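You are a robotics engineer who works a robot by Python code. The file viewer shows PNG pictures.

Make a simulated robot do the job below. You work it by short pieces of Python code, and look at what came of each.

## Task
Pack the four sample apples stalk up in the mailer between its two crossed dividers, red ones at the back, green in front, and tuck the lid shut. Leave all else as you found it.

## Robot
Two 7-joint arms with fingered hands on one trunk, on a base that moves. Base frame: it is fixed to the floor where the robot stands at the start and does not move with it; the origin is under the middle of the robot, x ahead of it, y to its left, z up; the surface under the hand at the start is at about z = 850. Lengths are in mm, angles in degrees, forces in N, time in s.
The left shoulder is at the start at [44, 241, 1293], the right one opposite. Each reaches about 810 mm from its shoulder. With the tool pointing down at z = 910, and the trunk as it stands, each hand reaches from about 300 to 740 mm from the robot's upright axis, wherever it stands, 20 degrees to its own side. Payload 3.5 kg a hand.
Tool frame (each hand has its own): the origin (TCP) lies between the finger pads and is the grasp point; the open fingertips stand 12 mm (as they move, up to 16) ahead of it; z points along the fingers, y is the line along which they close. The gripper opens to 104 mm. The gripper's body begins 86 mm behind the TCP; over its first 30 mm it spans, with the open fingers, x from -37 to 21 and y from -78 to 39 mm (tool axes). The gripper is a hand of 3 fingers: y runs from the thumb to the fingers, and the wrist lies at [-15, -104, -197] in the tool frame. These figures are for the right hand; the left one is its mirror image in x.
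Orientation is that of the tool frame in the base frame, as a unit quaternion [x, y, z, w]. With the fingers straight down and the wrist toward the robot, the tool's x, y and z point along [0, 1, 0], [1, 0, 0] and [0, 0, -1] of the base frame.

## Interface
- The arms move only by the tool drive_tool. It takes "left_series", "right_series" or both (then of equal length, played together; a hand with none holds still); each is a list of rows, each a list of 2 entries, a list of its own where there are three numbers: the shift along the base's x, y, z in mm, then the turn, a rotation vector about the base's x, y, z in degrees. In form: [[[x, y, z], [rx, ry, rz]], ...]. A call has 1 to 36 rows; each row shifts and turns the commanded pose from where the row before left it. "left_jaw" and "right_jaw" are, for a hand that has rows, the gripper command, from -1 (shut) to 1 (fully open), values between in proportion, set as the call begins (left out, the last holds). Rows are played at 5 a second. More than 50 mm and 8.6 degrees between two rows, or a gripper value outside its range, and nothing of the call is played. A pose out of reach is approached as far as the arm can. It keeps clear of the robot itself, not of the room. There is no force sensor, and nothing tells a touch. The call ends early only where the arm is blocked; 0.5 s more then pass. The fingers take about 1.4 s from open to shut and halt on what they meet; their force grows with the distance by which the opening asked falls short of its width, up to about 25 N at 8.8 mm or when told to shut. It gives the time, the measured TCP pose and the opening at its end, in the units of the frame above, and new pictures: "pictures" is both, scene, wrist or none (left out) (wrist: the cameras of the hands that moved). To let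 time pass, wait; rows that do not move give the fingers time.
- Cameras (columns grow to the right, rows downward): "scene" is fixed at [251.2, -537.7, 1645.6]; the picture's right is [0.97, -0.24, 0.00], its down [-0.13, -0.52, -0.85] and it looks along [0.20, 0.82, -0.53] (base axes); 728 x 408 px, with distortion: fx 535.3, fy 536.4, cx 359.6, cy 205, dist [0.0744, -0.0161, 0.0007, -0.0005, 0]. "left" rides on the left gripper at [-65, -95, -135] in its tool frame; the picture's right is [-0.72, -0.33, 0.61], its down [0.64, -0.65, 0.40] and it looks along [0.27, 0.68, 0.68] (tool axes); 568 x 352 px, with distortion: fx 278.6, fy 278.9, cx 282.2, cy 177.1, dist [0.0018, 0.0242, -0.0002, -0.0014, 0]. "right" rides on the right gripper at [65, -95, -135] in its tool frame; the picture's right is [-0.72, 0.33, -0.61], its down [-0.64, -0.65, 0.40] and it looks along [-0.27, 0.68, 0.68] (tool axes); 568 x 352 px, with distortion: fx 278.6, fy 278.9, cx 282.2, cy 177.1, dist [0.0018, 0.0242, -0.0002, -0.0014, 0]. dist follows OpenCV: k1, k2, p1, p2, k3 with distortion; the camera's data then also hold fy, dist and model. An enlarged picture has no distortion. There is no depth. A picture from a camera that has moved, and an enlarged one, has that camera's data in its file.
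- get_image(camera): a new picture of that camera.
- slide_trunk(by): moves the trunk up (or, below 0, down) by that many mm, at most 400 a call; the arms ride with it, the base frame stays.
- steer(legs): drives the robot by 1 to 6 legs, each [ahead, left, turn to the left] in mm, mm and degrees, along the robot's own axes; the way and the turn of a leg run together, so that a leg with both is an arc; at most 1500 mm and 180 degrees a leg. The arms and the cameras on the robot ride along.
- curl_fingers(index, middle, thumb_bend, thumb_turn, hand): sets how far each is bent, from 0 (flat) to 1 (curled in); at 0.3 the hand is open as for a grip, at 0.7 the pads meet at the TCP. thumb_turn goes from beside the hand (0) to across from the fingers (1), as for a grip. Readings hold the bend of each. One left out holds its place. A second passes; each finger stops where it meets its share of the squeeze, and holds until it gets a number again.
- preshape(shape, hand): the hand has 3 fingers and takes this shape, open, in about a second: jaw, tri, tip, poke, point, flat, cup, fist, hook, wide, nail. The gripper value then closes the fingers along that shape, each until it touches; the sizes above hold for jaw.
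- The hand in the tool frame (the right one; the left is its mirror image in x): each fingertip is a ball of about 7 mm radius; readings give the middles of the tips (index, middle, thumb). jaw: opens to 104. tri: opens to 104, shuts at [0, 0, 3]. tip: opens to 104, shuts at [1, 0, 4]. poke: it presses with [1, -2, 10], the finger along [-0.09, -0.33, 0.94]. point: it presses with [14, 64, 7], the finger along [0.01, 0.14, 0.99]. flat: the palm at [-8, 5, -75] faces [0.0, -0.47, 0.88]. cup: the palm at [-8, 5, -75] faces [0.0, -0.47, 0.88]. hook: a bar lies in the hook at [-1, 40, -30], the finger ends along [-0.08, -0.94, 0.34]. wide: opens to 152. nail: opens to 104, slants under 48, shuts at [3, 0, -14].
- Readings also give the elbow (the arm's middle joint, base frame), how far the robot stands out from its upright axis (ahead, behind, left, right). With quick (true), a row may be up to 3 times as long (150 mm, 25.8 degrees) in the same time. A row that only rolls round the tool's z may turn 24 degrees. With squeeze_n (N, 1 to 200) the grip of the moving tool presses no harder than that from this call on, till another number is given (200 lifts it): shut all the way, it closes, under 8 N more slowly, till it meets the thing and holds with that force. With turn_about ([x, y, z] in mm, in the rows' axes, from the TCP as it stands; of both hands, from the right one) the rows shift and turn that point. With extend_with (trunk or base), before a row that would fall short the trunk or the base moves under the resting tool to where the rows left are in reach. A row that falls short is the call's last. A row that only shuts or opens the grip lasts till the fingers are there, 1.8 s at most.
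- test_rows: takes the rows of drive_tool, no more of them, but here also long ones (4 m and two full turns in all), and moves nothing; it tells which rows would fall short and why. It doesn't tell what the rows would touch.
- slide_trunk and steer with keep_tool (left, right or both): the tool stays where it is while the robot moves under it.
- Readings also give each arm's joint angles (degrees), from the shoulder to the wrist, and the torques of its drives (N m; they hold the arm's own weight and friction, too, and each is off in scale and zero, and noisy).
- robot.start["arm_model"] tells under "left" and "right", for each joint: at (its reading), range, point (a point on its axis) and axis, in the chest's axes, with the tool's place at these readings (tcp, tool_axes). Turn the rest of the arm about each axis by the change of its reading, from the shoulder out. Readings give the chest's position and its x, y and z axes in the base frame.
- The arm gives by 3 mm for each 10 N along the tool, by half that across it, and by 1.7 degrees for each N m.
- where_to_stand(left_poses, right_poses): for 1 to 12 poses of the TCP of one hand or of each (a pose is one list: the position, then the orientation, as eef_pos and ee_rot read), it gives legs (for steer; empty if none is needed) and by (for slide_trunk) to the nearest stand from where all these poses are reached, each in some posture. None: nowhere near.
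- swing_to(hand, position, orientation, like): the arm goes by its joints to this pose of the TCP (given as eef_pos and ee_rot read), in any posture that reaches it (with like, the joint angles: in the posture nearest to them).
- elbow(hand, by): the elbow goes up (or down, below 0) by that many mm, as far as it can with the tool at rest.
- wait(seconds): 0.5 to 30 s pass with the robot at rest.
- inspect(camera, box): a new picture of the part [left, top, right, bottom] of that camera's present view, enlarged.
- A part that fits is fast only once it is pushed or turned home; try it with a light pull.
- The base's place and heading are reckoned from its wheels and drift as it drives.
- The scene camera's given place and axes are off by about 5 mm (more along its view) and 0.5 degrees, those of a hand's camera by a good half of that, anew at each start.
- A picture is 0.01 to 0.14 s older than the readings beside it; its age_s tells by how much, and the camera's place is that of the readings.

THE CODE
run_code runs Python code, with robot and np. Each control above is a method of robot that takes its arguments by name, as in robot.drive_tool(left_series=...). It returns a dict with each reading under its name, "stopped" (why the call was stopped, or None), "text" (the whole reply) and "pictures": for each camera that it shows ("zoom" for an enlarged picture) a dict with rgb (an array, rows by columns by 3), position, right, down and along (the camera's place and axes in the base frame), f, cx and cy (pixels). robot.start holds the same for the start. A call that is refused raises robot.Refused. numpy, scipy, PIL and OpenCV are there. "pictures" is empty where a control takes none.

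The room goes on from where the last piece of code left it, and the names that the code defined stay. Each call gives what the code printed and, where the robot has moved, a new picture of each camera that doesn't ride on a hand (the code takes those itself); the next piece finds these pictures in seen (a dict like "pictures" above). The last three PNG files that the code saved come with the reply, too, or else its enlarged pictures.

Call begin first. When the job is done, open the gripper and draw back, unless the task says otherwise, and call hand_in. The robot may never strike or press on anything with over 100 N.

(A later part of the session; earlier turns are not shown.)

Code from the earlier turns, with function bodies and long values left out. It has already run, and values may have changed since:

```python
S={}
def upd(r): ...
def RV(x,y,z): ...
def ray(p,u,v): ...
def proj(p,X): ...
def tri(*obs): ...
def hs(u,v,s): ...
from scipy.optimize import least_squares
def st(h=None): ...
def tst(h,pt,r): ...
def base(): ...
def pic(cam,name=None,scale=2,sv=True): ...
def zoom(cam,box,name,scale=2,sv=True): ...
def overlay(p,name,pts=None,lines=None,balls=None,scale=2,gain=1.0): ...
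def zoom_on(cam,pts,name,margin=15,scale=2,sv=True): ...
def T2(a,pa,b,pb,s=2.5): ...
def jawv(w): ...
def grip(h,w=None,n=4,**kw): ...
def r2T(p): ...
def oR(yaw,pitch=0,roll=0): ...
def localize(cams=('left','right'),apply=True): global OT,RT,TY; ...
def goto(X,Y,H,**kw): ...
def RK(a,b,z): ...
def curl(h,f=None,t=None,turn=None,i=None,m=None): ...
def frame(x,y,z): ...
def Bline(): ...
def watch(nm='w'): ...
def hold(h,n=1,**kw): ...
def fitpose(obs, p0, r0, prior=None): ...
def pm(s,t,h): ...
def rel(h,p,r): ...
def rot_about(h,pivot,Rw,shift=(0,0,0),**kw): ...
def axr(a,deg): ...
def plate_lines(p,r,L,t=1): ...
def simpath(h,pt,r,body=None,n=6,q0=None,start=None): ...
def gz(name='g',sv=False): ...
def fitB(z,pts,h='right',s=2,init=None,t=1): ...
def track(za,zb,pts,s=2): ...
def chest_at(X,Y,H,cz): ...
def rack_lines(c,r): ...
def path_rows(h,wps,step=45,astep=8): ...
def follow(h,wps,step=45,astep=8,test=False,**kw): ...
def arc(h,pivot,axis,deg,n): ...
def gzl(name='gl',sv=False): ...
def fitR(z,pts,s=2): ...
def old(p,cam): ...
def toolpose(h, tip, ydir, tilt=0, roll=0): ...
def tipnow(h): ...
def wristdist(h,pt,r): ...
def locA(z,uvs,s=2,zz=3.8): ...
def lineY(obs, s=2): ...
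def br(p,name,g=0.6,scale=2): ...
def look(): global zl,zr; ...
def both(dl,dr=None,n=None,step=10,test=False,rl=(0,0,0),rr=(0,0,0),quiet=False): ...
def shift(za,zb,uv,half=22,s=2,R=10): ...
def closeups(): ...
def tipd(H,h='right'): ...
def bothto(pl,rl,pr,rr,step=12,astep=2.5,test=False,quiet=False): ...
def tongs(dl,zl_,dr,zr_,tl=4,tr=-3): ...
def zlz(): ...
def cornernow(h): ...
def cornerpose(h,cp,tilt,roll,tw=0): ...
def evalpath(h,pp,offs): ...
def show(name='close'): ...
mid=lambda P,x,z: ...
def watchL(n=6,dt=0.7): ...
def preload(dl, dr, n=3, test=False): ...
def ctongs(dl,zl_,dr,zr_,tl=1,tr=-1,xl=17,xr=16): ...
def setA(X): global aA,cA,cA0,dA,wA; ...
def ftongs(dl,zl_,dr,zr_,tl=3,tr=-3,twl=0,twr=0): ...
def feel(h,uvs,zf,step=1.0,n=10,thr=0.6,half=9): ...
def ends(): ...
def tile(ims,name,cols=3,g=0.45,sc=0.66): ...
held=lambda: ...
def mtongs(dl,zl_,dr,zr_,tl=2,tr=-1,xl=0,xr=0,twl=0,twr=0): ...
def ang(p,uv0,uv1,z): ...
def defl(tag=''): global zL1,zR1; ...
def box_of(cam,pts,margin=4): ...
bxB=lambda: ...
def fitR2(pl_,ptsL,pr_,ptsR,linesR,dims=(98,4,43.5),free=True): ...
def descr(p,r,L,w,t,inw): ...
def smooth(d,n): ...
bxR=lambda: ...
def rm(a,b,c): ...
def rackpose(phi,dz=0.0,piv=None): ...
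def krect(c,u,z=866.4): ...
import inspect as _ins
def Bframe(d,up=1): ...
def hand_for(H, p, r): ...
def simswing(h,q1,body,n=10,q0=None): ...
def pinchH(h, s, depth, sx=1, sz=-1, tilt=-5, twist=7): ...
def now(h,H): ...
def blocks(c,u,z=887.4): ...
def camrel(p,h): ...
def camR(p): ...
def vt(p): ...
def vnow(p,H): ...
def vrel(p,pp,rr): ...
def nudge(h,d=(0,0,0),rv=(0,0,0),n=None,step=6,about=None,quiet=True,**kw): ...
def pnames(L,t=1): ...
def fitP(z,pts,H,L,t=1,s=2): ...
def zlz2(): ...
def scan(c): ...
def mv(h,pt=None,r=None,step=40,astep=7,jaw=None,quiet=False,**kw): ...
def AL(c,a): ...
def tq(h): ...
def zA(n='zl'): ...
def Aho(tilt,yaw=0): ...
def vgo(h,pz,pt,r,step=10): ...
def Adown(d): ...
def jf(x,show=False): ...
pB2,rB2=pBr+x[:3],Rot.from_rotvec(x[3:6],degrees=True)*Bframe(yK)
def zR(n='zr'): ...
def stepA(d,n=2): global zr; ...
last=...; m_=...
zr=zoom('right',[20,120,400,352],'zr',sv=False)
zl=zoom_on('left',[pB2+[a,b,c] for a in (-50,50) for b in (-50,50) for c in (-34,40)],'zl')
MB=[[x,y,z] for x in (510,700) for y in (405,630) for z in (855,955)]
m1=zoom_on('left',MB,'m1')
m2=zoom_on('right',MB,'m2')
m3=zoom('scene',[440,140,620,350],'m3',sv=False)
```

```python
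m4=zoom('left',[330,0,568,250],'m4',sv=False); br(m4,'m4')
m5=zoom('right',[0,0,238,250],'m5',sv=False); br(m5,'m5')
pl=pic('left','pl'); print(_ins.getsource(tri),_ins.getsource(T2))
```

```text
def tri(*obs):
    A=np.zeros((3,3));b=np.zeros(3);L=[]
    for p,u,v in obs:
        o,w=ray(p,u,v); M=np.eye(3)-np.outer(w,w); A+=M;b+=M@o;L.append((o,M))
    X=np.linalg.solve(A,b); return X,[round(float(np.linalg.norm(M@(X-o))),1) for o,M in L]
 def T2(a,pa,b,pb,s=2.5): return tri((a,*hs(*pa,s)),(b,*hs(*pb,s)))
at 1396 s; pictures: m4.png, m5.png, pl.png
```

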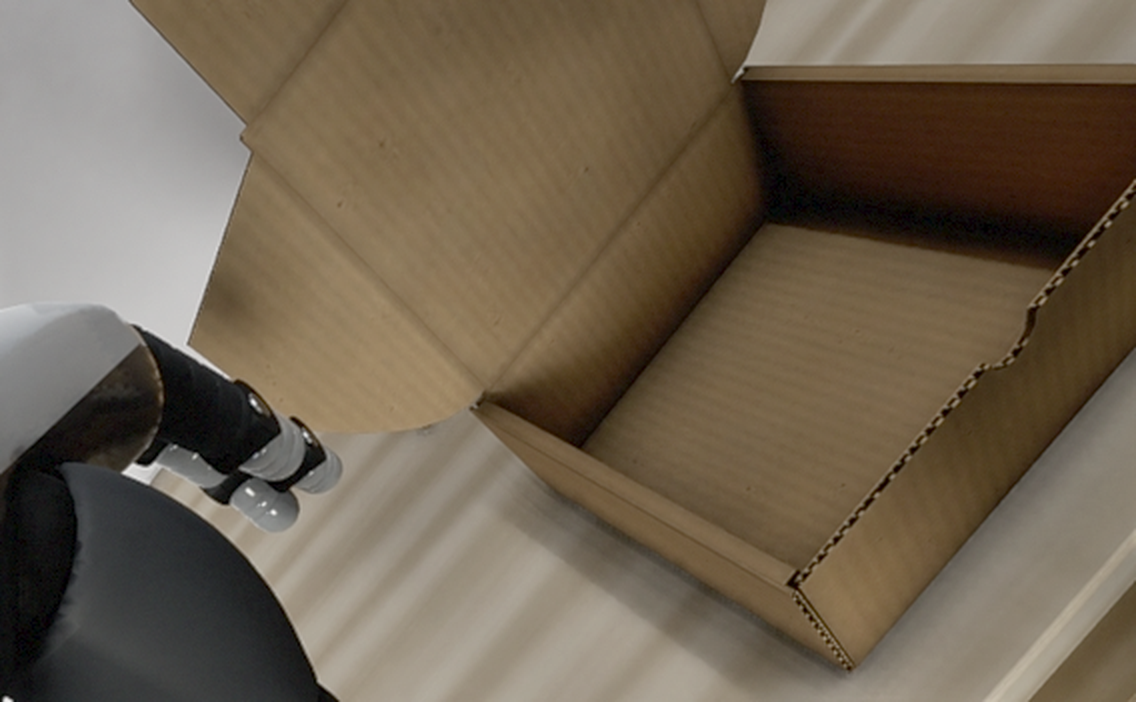

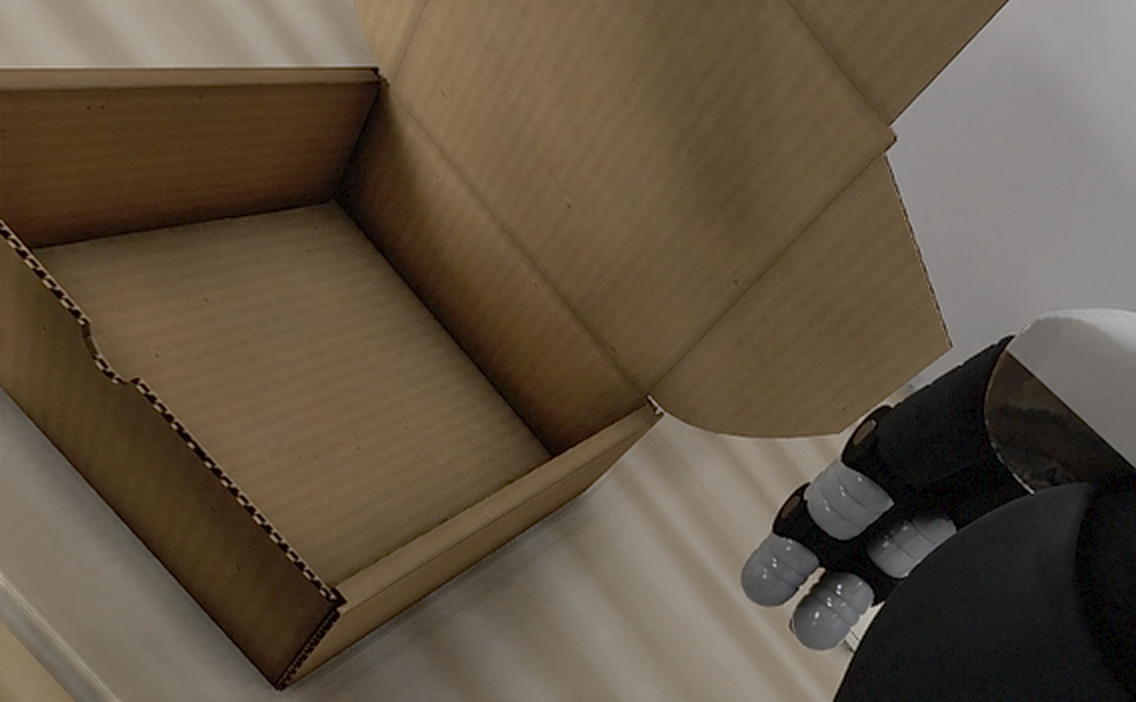

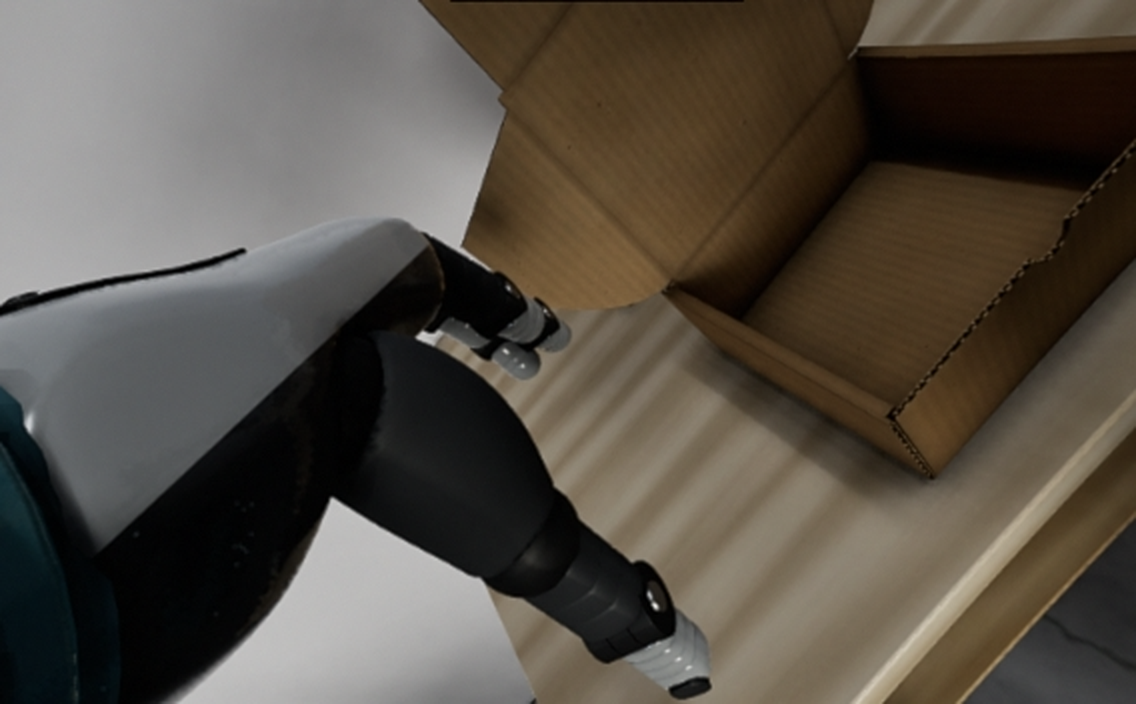

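```python
def MP(nm,Wo,Wi,Do,H,t=3.5):
    sx={'f':-1,'b':1}[nm[0]]; sy={'l':1,'r':-1}[nm[1]]
    return {'ot':[sx*Do,sy*Wo,H],'ob':[sx*Do,sy*Wo,0],'it':[sx*(Do-t),sy*Wi,H],'ib':[sx*(Do-t),sy*Wi,t]}[nm[2:]]
oM=[(m1,'flot',(817,546)),(m1,'flob',(872,624)),(m1,'blot',(519,380)),(m1,'blit',(535,373)),(m1,'brit',(771,76)),(m1,'brot',(771,62)),(m1,'brib',(791,207)),
(m2,'frot',(327,571)),(m2,'frob',(266,655)),(m2,'brot',(630,392)),(m2,'brit',(613,380)),(m2,'blit',(361,78)),(m2,'blot',(358,64)),(m2,'blib',(319,190)),
(m3,'frob',(466,741)),(m3,'brob',(829,779)),(m3,'brot',(861,660)),(m3,'frot',(481,621)),(m3,'flot',(478,373)),(m3,'blot',(797,399)),(m3,'blib',(774,519))]
def mf(x):
    res=[]
    for z,nm,uv in oM:
        X=x[:3]+RV(0,0,x[3]).apply(MP(nm,*x[4:8]))
        X=X+{'left':x[8:11],'right':-x[8:11],'scene':x[11:14]}[z['cam']]
        res.append(proj(z,X)[0]-hs(*uv,2))
    return np.concatenate(res+[0.3*x[8:11],0.02*x[11:14],[0.3*(x[2]-854)]])
s_=least_squares(mf,np.r_[606,517,854,0,105,94,88,92,np.zeros(6)]); xM=s_.x; print(np.std(s_.fun),np.abs(s_.fun).max(),xM.round(1))
for nm,a,b in (('notchL',(995,341),(80,306)),('notchR',(1038,286),(128,361)),('blit',(535,373),(361,78)),('brit',(771,76),(613,380))): print(nm,T2(m1,a,m2,b,2))
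def onx(p,uv,X,s=2): o,w=ray(p,*hs(*uv,s)); return o+w*(X-o[0])/w[0]
Xb=xM[0]+xM[6]-3.5
for nm,z,uv in (('lidTL',m1,(305,127)),('wingL top',m1,(314,143)),('wingL tip',m1,(256,319)),('hingeL',m1,(535,362)),('lidTR',m2,(852,131)),('wingR top',m2,(842,146)),('wingR tip',m2,(905,328)),('wingR mid',m2,(797,412)),('wingR low',m2,(700,414)),('hingeR',m2,(617,373))): print(nm,onx(z,uv,Xb).round(1))
```

```text
2.189038802634608 9.28633406435344 [613.  508.2 852.7   0.3 104.1  94.4  88.3  83.7   1.3   1.8  -1.2  -9.2
 -12.9  18.5]
notchL (array([525.16, 519.66, 932.98]), [0.5, 0.5])
notchR (array([525.19, 496.58, 933.64]), [1.1, 1.1])
blit (array([699.35, 605.87, 933.23]), [0.4, 0.4])
brit (array([697.88, 411.19, 935.22]), [0.4, 0.4])
lidTL [ 697.8  602.9 1110.6]
wingL top [ 697.8  604.7 1104. ]
wingL tip [ 697.8  674.  1078.8]
hingeL [697.8 602.  939.1]
lidTR [ 697.8  411.5 1109.6]
wingR top [ 697.8  410.3 1103.2]
wingR tip [ 697.8  340.4 1078. ]
wingR mid [ 697.8  339.9 1011.4]
wingR low [697.8 368.5 966.1]
hingeR [697.8 412.1 941. ]
at 1396 s; pictures: none, as the robot has not moved
```

```python
for (z,nm,uv),r_ in zip(oM,s_.fun[:2*len(oM)].reshape(-1,2)): print(z['cam'],nm,r_.round(1))
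def Mlines(x,off=0):
    g=lambda n: x[:3]+RV(0,0,x[3]).apply(MP(n,*x[4:8]))+off
    L=[[g(a+k) for a in ('fl','fr','br','bl','fl')] for k in ('ot','it')]
    L+=[[g(a+'ob') for a in ('bl','fl','fr','br')],[g(a+'ib') for a in ('fl','bl','br','fr')]]+[[g(a+'ot'),g(a+'ob')] for a in ('fl','fr')]+[[g(a+'it'),g(a+'ib')] for a in ('bl','br')]
    return L
overlay(m1,'m1',lines=Mlines(xM,xM[8:11]),gain=1.3); overlay(m2,'m2',lines=Mlines(xM,-xM[8:11]),gain=1.3)
```

```text
left flot [-0.4  1.4]
left flob [-0.  -0.1]
left blot [0.3 0.9]
left blit [-0.2 -1.6]
left brit [-4.7  3.7]
left brot [-1.6  3.1]
left brib [ 7.6 -9.3]
right frot [0.  2.1]
right frob [ 0.8 -0.5]
right brot [-0.8 -1.7]
right brit [-0.3 -1.7]
right blit [1.3 0.5]
right blot [-0.8 -0.5]
right blib [-0.4  0.6]
scene frob [-0.2  0.8]
scene brob [-1.   1.7]
scene brot [ 0.  -1.7]
scene frot [ 1.  -1.6]
scene flot [ 0.3 -0.8]
scene blot [1.7 0.3]
scene blib [-1.8  1.6]
at 1396 s; pictures: m1.png, m2.png
```

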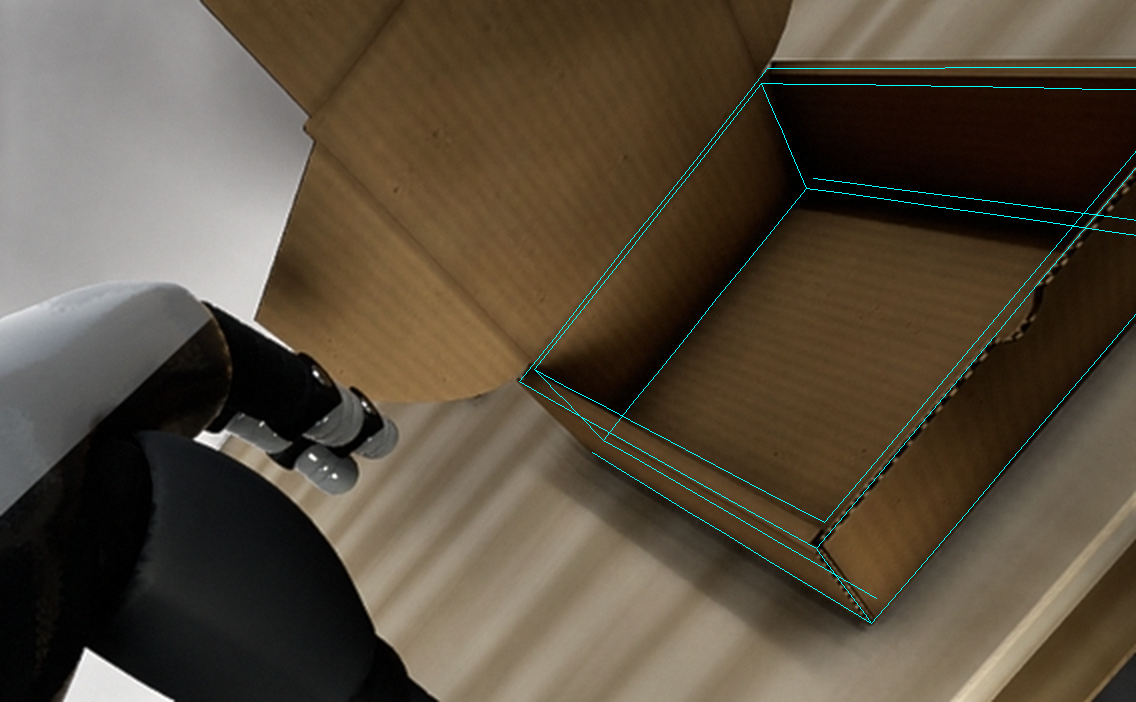

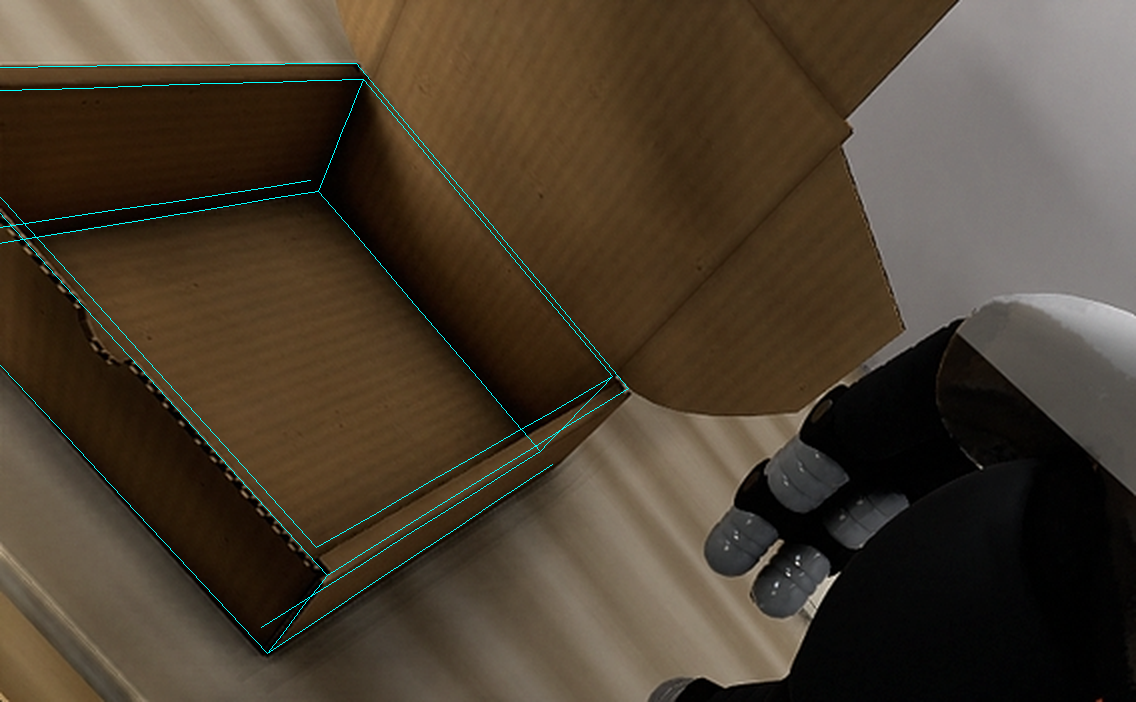

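```python
oM=[o for o in oM if not (o[0] is m1 and o[1]=='brib')]+[(m1,'flit',(823,531)),(m2,'frit',(319,557))]
def online(z,A,B,uv):
    a,b=proj(z,np.array([A,B])); d=(b-a)/np.linalg.norm(b-a); w=np.array(hs(*uv,2))-a; return d[0]*w[1]-d[1]*w[0]
oE=[(m1,'brit','frit',(1130,77)),(m1,'brot','frot',(1130,60)),(m2,'blit','flit',(5,84)),(m2,'blot','flot',(5,65))]
_mf=mf
def mf2(x):
    ex=[]
    for z,a,b,uv in oE:
        off={'left':x[8:11],'right':-x[8:11]}[z['cam']]
        ex.append(online(z,*[x[:3]+RV(0,0,x[3]).apply(MP(n,*x[4:8]))+off for n in (a,b)],uv))
    return np.r_[_mf(x),ex]
s_=least_squares(mf2,xM); xM=s_.x; print(np.std(s_.fun),np.abs(s_.fun).max(),xM.round(1))
overlay(m1,'m1',lines=Mlines(xM,xM[8:11]),gain=1.3); overlay(m2,'m2',lines=Mlines(xM,-xM[8:11]),gain=1.3)
```

```text
0.9175627052635471 2.5754967261541424 [613.3 508.  853.2   0.  105.2  97.6  88.8  82.4   0.1   0.6   0.2  -8.4
  -7.3  14.3]
at 1396 s; pictures: m1.png, m2.png
```

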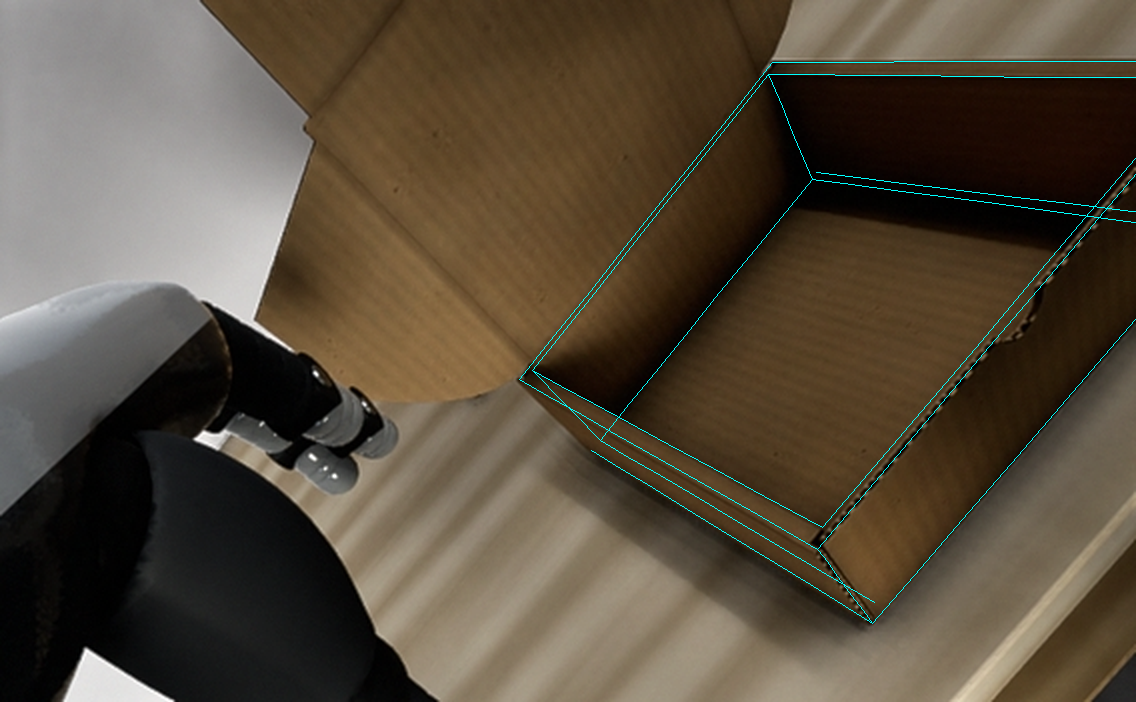

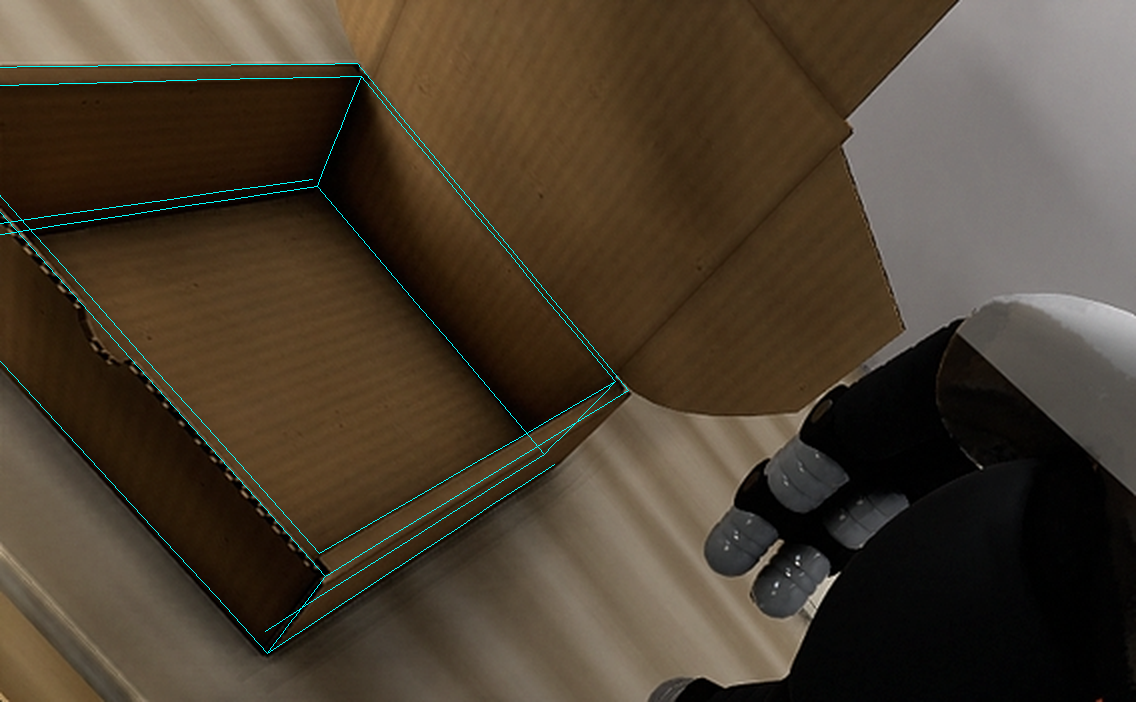

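```python
goto(30,60,-5); goto(105,55,-5); hold('left',1); localize(); base()
pX=pB2+rB2.apply([2,0,0]); rX=rB2
HLX=pinchH('left',-34,29,tilt=-7,twist=3)
p,r=hand_for(HLX,pX,rX); print(p)
simpath('left',p+[0,0,70],r); tst('left',p+[0,0,70],r)
```

```text
base T [26.71 60.23] -5.056121231600397 out [565.0, 240.0, 543.0, 545.0] chest z 1237.3
base T [107.02  57.28] -4.956121231600395 out [565.0, 240.0, 542.0, 546.0] chest z 1237.3
drift [ 4.56  3.99  0.25 -1.7 ] n [2670, 1651] rms 0.28326315628406046
base T [111.67  61.31] -4.709952920414878 out [565.0, 240.0, 542.0, 546.0] chest z 1235.7
[592.18   6.43 902.2 ]
[82, 53, -70, 122, 62, -68, 39] 0.0 elb [ 404.  509. 1194.] wr [ 519.  260. 1249.] 
[80, 50, -71, 117, 68, -60, 23] 0.0 elb [ 415.  494. 1183.] wr [ 539.  247. 1230.] 
[78, 44, -72, 109, 78, -57, 4] 0.0 elb [ 430.  471. 1170.] wr [ 563.  228. 1211.] 
[76, 37, -71, 100, 87, -57, -17] 0.0 elb [ 446.  438. 1155.] wr [ 590.  201. 1193.] 
[75, 28, -70, 89, 96, -62, -37] 0.0 elb [ 461.  395. 1141.] wr [ 618.  166. 1174.] 
[74, 17, -70, 75, 101, -70, -56] 0.0 elb [ 471.  341. 1134.] wr [ 645.  123. 1156.] 
every row is in reach
left fingertips at the last pose, as now bent (base frame): [[488.0, -291.0, 976.0], [500.0, -302.0, 975.0], [572.0, -210.0, 963.0]]
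at 1401 s; pictures: scene
```

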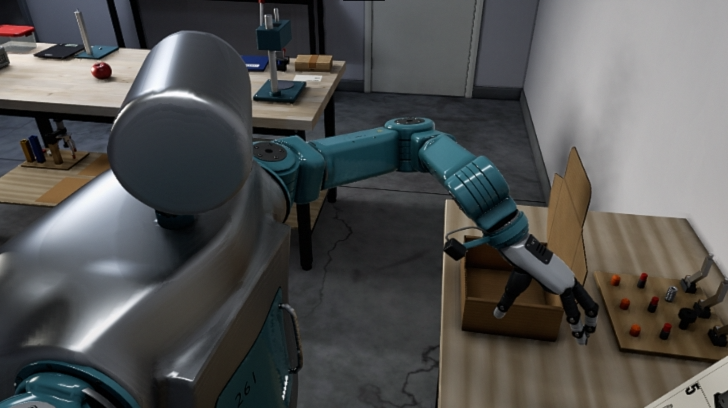

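```python
mv('left',p+[0,0,110],r,jaw=jawv(36)); mv('left',p+[0,0,55],r,step=15); hold('left',2)
def Xlines(pX,rX,tB=1,tA=-1): return plate_lines(pX,rX,162,tB)+plate_lines(pX,rX*Adown(90),182,-tA)
zl=zoom('left',[170,90,568,352],'zl',sv=False); overlay(zl,'zl',lines=Xlines(pX,rX),gain=1.4)
zr=zoom_on('right',[pX+[a,b,c] for a in (-80,80) for b in (-90,90) for c in (-34,40)],'zr'); overlay(zr,'zr',lines=Xlines(pX,rX,-1),gain=1.4)
```

```text
left T [ 590.5    5.5 1013.5] ypr [-108.2    6.9    0.3] w 35.7 q [79, 18, -70, 76, 104, -71, -52] elb [ 479.  342. 1157.] stop None
left T [593.1   6.1 956.5] ypr [-108.2    6.9    0.3] w 35.7 q [74, 18, -72, 74, 103, -67, -58] elb [ 471.  339. 1130.] stop None
at 1407 s; pictures: scene, zl.png, zr.png
```

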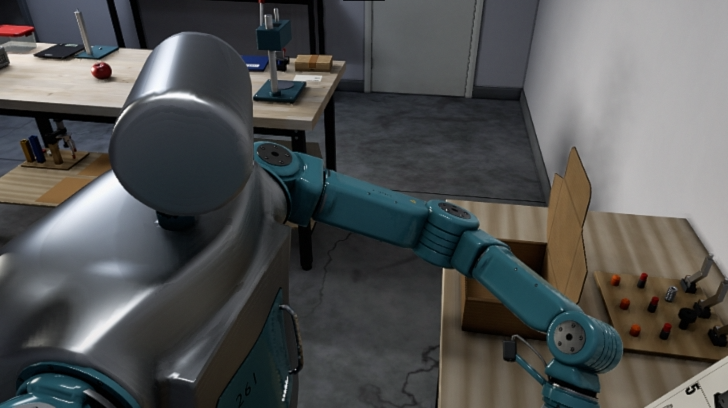

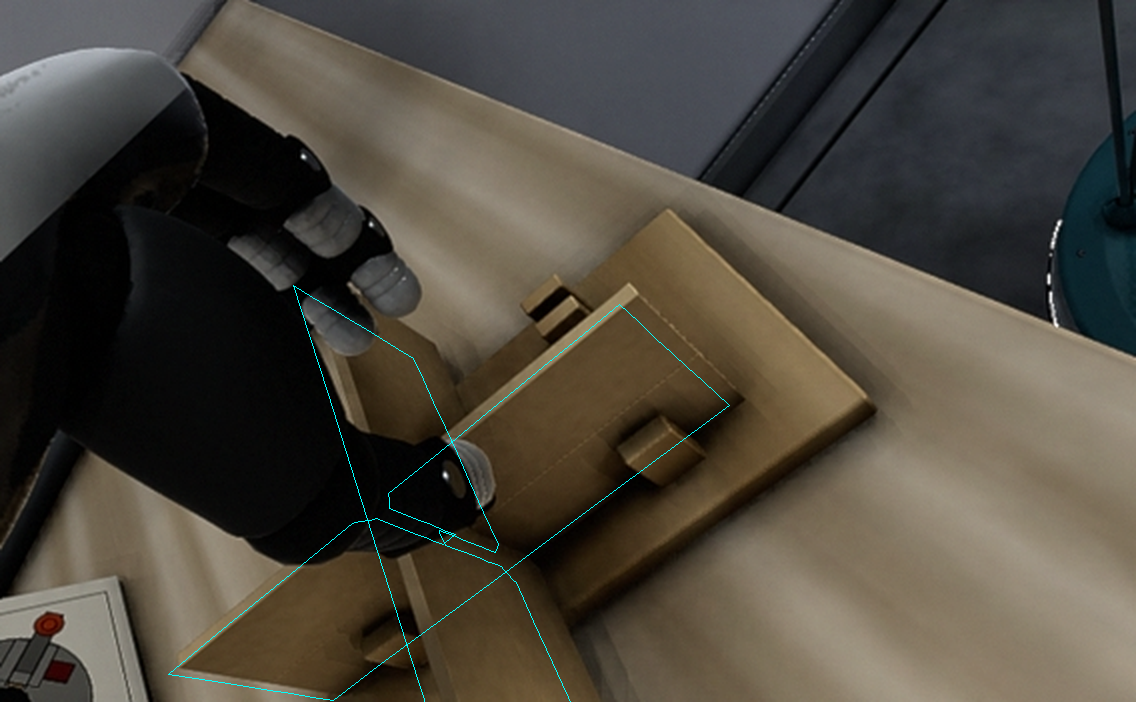

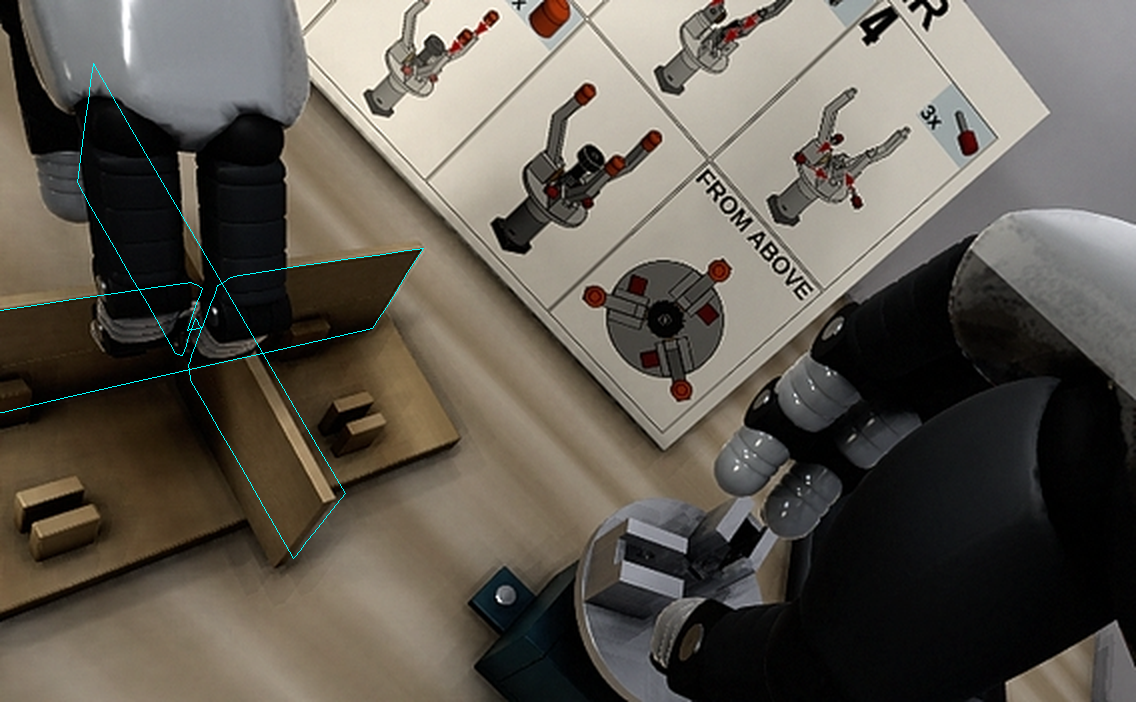

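```python
pX,rX=fitpose([(zl,m_,uv,2) for m_,uv in [(pm(-81,1,34),(637,294)),(pm(-81,-1,34),(630,284)),(pm(-81,1,-34),(745,398)),(pm(81,1,34),(180,667)),(pm(81,1,-34),(345,694)),(pm(-81,1,0),(700,352))]],pX,rX,prior=[0,0,0.3,1,1,0]); print(pX,rX.as_euler('ZYX',degrees=True))
HLX=pinchH('left',-35,29,tilt=-7,twist=3)
p,r=hand_for(HLX,pX,rX)
vgo('left',zl,p+[0,0,25],r,step=10); hold('left',1); zl=zoom('left',[170,90,568,352],'zl',sv=False)
vgo('left',zl,p,r,step=6); grip('left',14,n=3)
zl=zoom('left',[170,90,568,352],'zl',sv=False); overlay(zl,'zl',lines=Xlines(pX,rX),gain=1.4)
t_,r_=vt(zl); print(rX.inv().apply(t_+r_.apply(S['left_fingertips'])-pX))
zr=zoom_on('right',[pX+[a,b,c] for a in (-60,20) for b in (-40,40) for c in (-34,40)],'zr'); br(zr,'zr')
```

```text
fit rms 0.36 max 1.0
[620.53  -0.41 897.  ] [-15.35   0.23   0.12]
left w 14.3 [[-6.6, 14.1, 3.4], [11.2, 13.5, 4.0], [-0.2, -15.5, 2.9]] [0.65, 0.64, 0.64, 1.0] None
[[-40.91 -14.36   2.43]
 [-23.1  -14.85   1.88]
 [-32.81  14.69  -0.41]]
at 1411 s; pictures: scene, zl.png, zr.png
```

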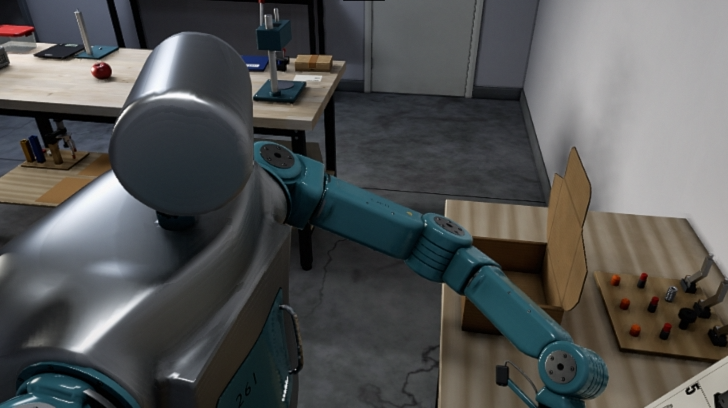

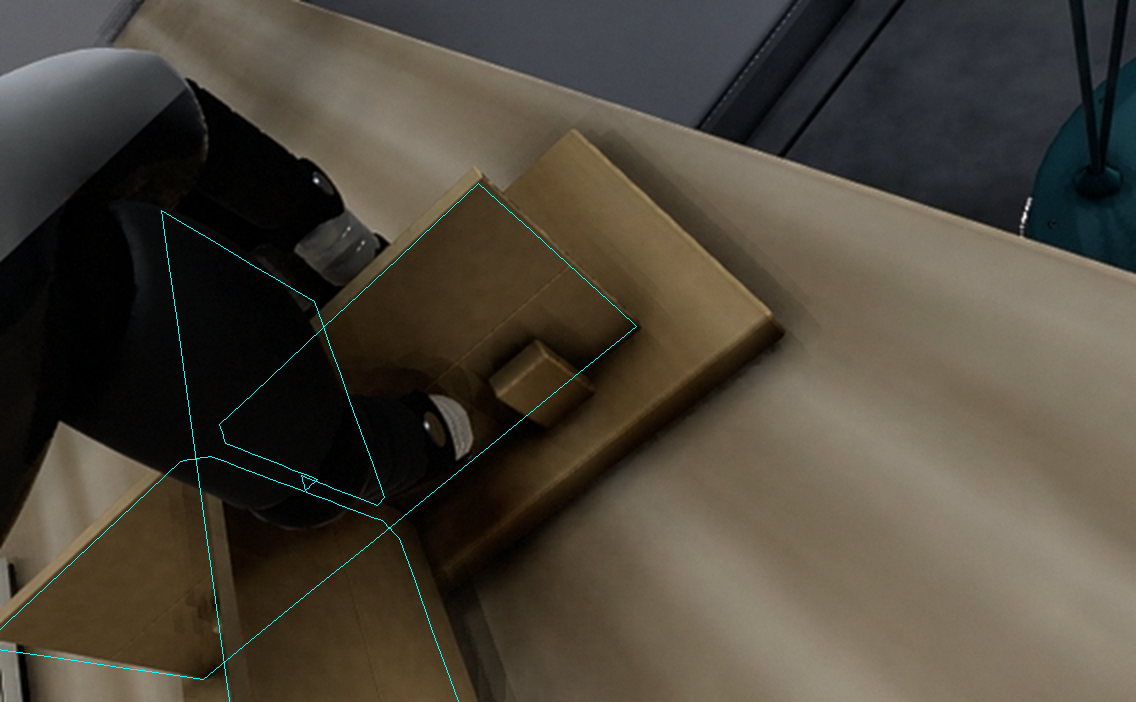

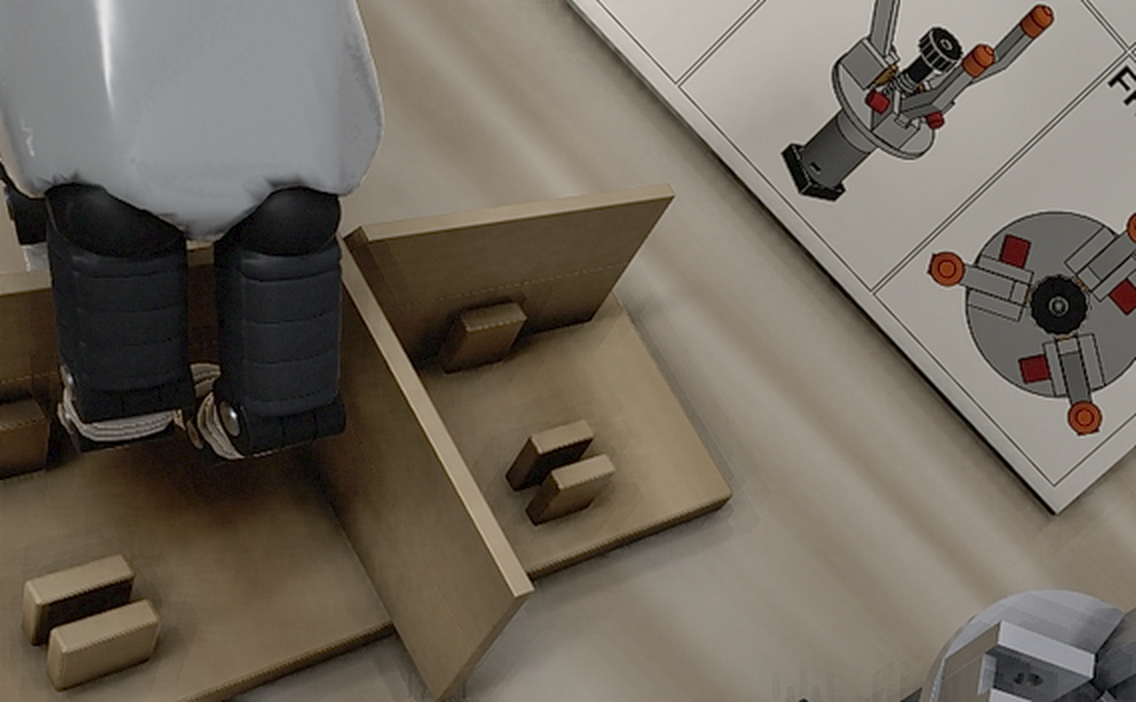

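```python
ZX=[pX+[a,b,c] for a in (-60,20) for b in (-40,40) for c in (-34,40)]
def zX(n='zl'): return zoom('left',[170,90,568,352],n,sv=False)
r0_=zr
grip('left',None,n=4,squeeze_n=7)
z0=zX('z0')
nudge('left',[0,0,9],step=1.8); hold('left',1); print(S['left_fingertips'])
zl=zX(); print([shift(z0,zl,uv,half=14) for uv in ((480,178),(630,322),(215,510))])
zr=zoom_on('right',ZX,'zr'); br(zr,'zr'); br(zl,'zl'); print('rack',shift(r0_,zr,(728,495)),shift(r0_,zr,(90,640)))
```

```text
left w 0.9 [[-5.1, 5.7, 3.9], [11.0, 6.1, 3.3], [-0.4, -9.1, 3.0]] [0.7, 0.7, 0.69, 1.0] None
[[-5.1, 5.7, 3.9], [10.3, 5.5, 3.8], [-0.4, -9.1, 3.0]]
[array([-3.11,  1.03,  0.97]), array([7.53, 5.15, 0.94]), array([2.01, 3.93, 0.99])]
rack [-0.  0.  1.] [-0.02 -0.03  1.  ]
at 1415 s; pictures: scene, zr.png, zl.png
```

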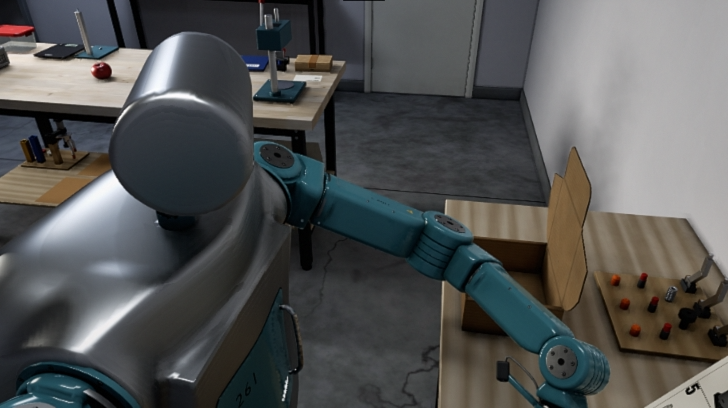

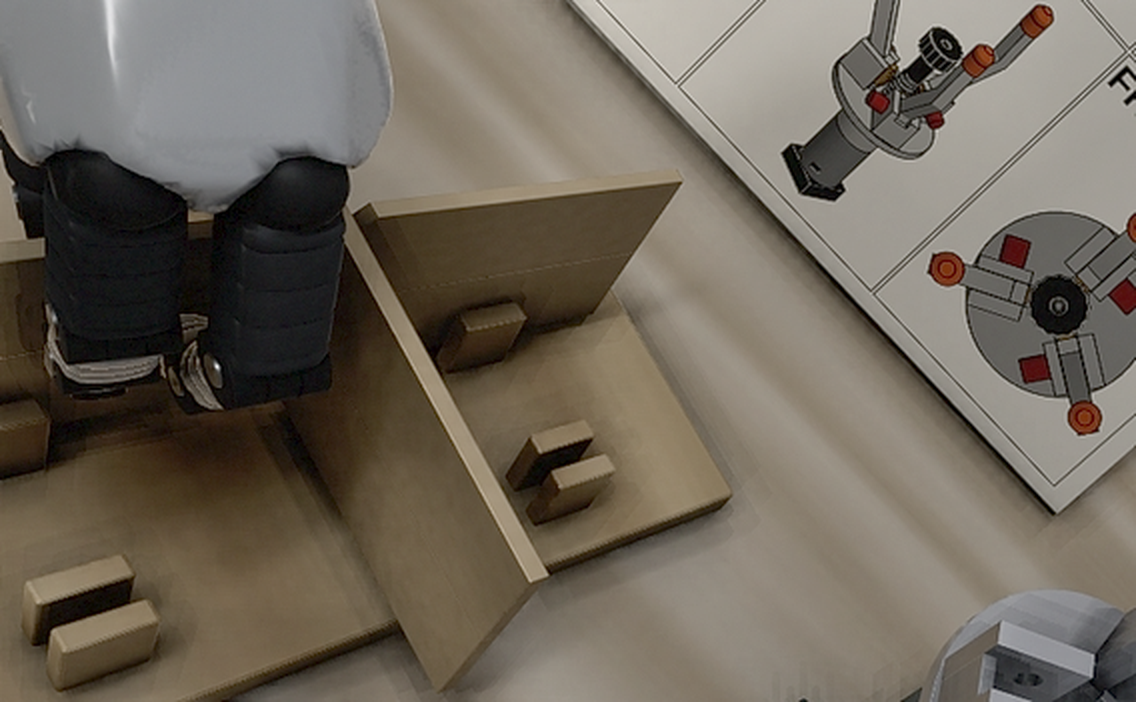

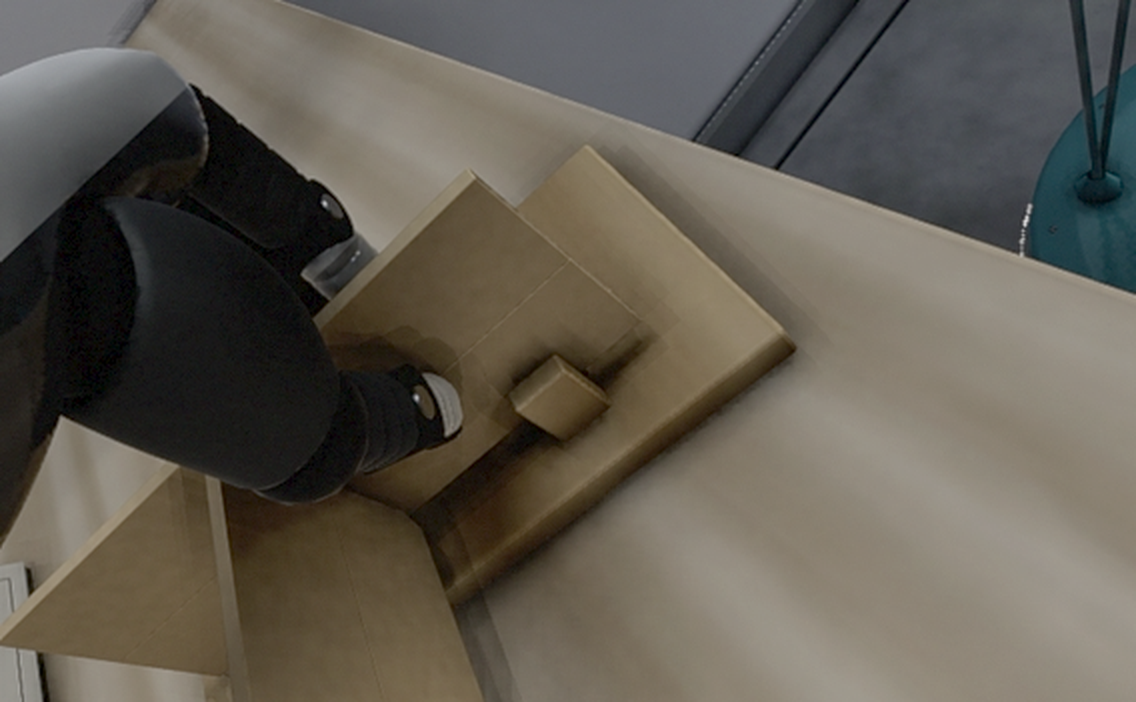

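```python
z0=zl
nudge('left',[0,0,19],step=2.5); hold('left',1); print(S['left_fingertips'])
zl=zX(); print([shift(z0,zl,uv,half=14) for uv in ((474,178),(215,510))])
zr=zoom_on('right',ZX,'zr'); br(zr,'zr'); br(zl,'zl'); print('rack',shift(r0_,zr,(728,495)),shift(r0_,zr,(90,640)))
```

```text
[[-5.1, 5.7, 3.9], [10.3, 5.5, 3.8], [-0.4, -9.1, 3.0]]
[array([-1.43, -0.29,  0.98]), array([0.01, 1.76, 0.99])]
rack [-0.    0.05  1.  ] [-0.02  0.01  1.  ]
at 1417 s; pictures: scene, zr.png, zl.png
```

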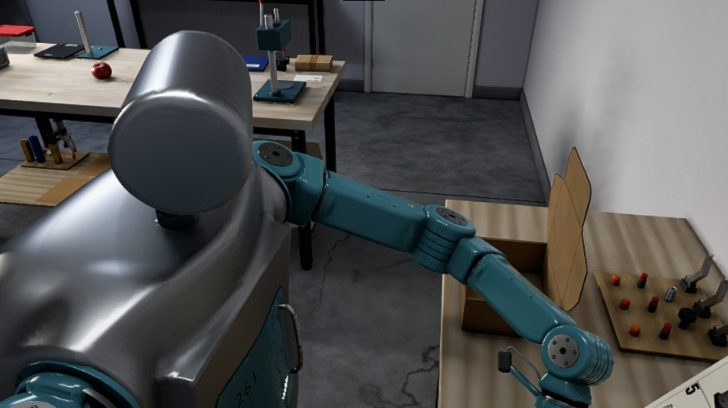

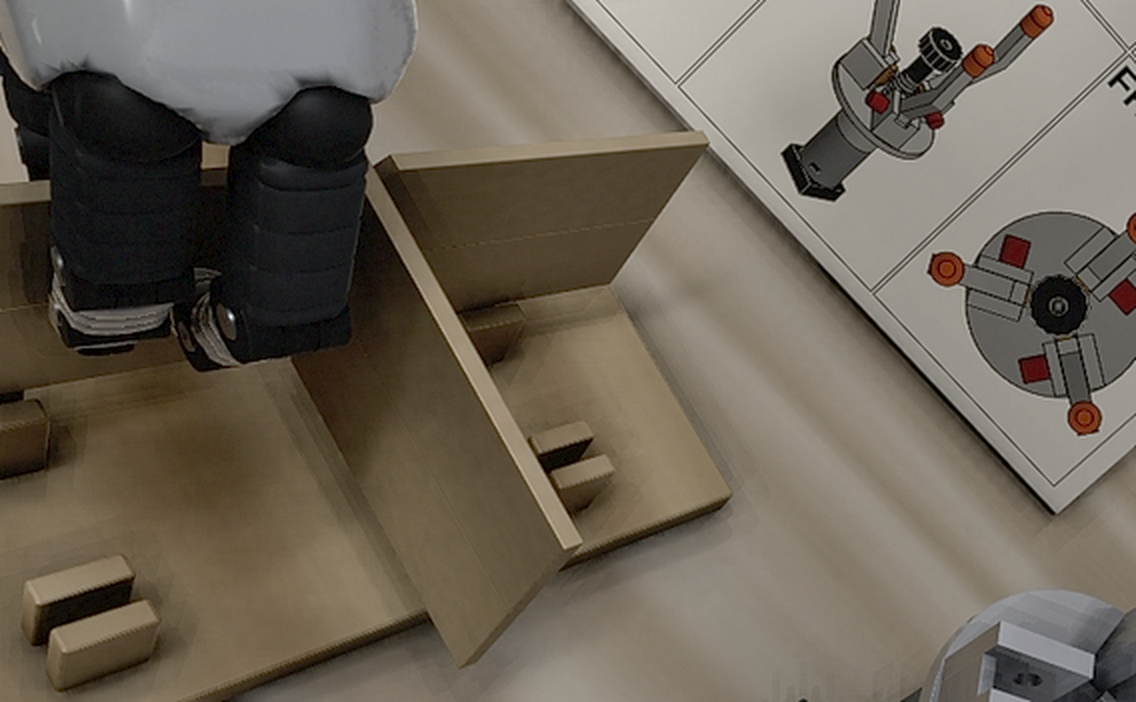

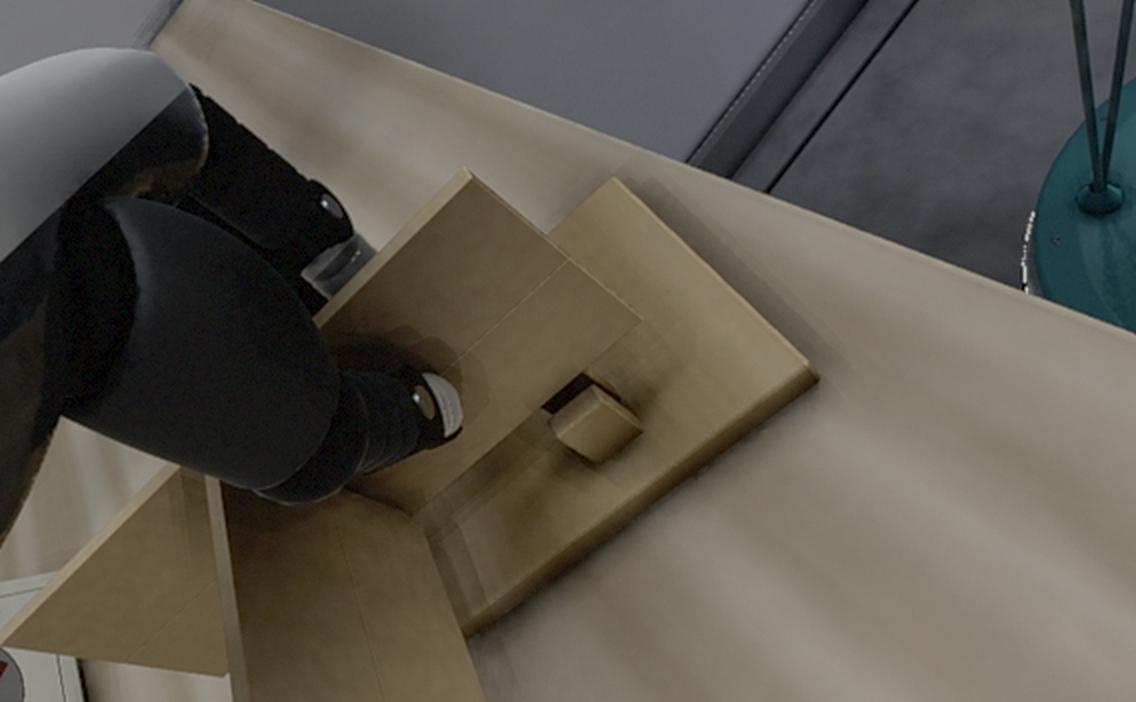

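```python
nudge('left',[0,0,12],step=4); nudge('left',[-10,150,0],rv=[0,0,15],step=12); nudge('left',[0,0,-25],step=8); hold('left',1)
z1=zX(); PX=((474,178),(215,510),(630,315)); print([shift(zl,z1,uv,half=14) for uv in PX])
curl('left',f=0.77,t=0.75); hold('left',2)
z2=zX(); print([shift(z1,z2,uv,half=14) for uv in PX])
upd(robot.wait(seconds=6))
zl=zX(); print([shift(z2,zl,uv,half=14) for uv in PX]); br(zl,'zl'); st('left')
p_,r_=vnow(zl,HLX)
zr=zoom_on('right',[p_+[a,b,c] for a in (-80,80) for b in (-90,90) for c in (-34,40)],'zr'); br(zr,'zr')
```

```text
[array([10.  , 10.  ,  0.35]), array([ 1.02, -1.96,  0.88]), array([-2.9 , -5.04,  0.74])]
left curl {'index': 0.77, 'middle': 0.77, 'thumb_bend': 0.75} [[-5.2, 8.1, 4.2], [11.2, 4.4, 3.2], [-1.0, -8.4, 2.0]] [0.69, 0.71, 0.69, 1.0]
[array([ 2.91, -1.71,  0.79]), array([ 5.87, -0.17,  0.77]), array([-10.  ,  -8.69,   0.76])]
[array([0.05, 0.03, 1.  ]), array([0.01, 0.01, 1.  ]), array([-0.05,  0.02,  0.99])]
left T [578.2 158.8 917. ] ypr [-93.8   6.7   0.1] w 1.9 q [64, 46, -70, 95, 103, -58, -54] elb [ 403.  479. 1123.] stop None
at 1430 s; pictures: scene, zl.png, zr.png
```

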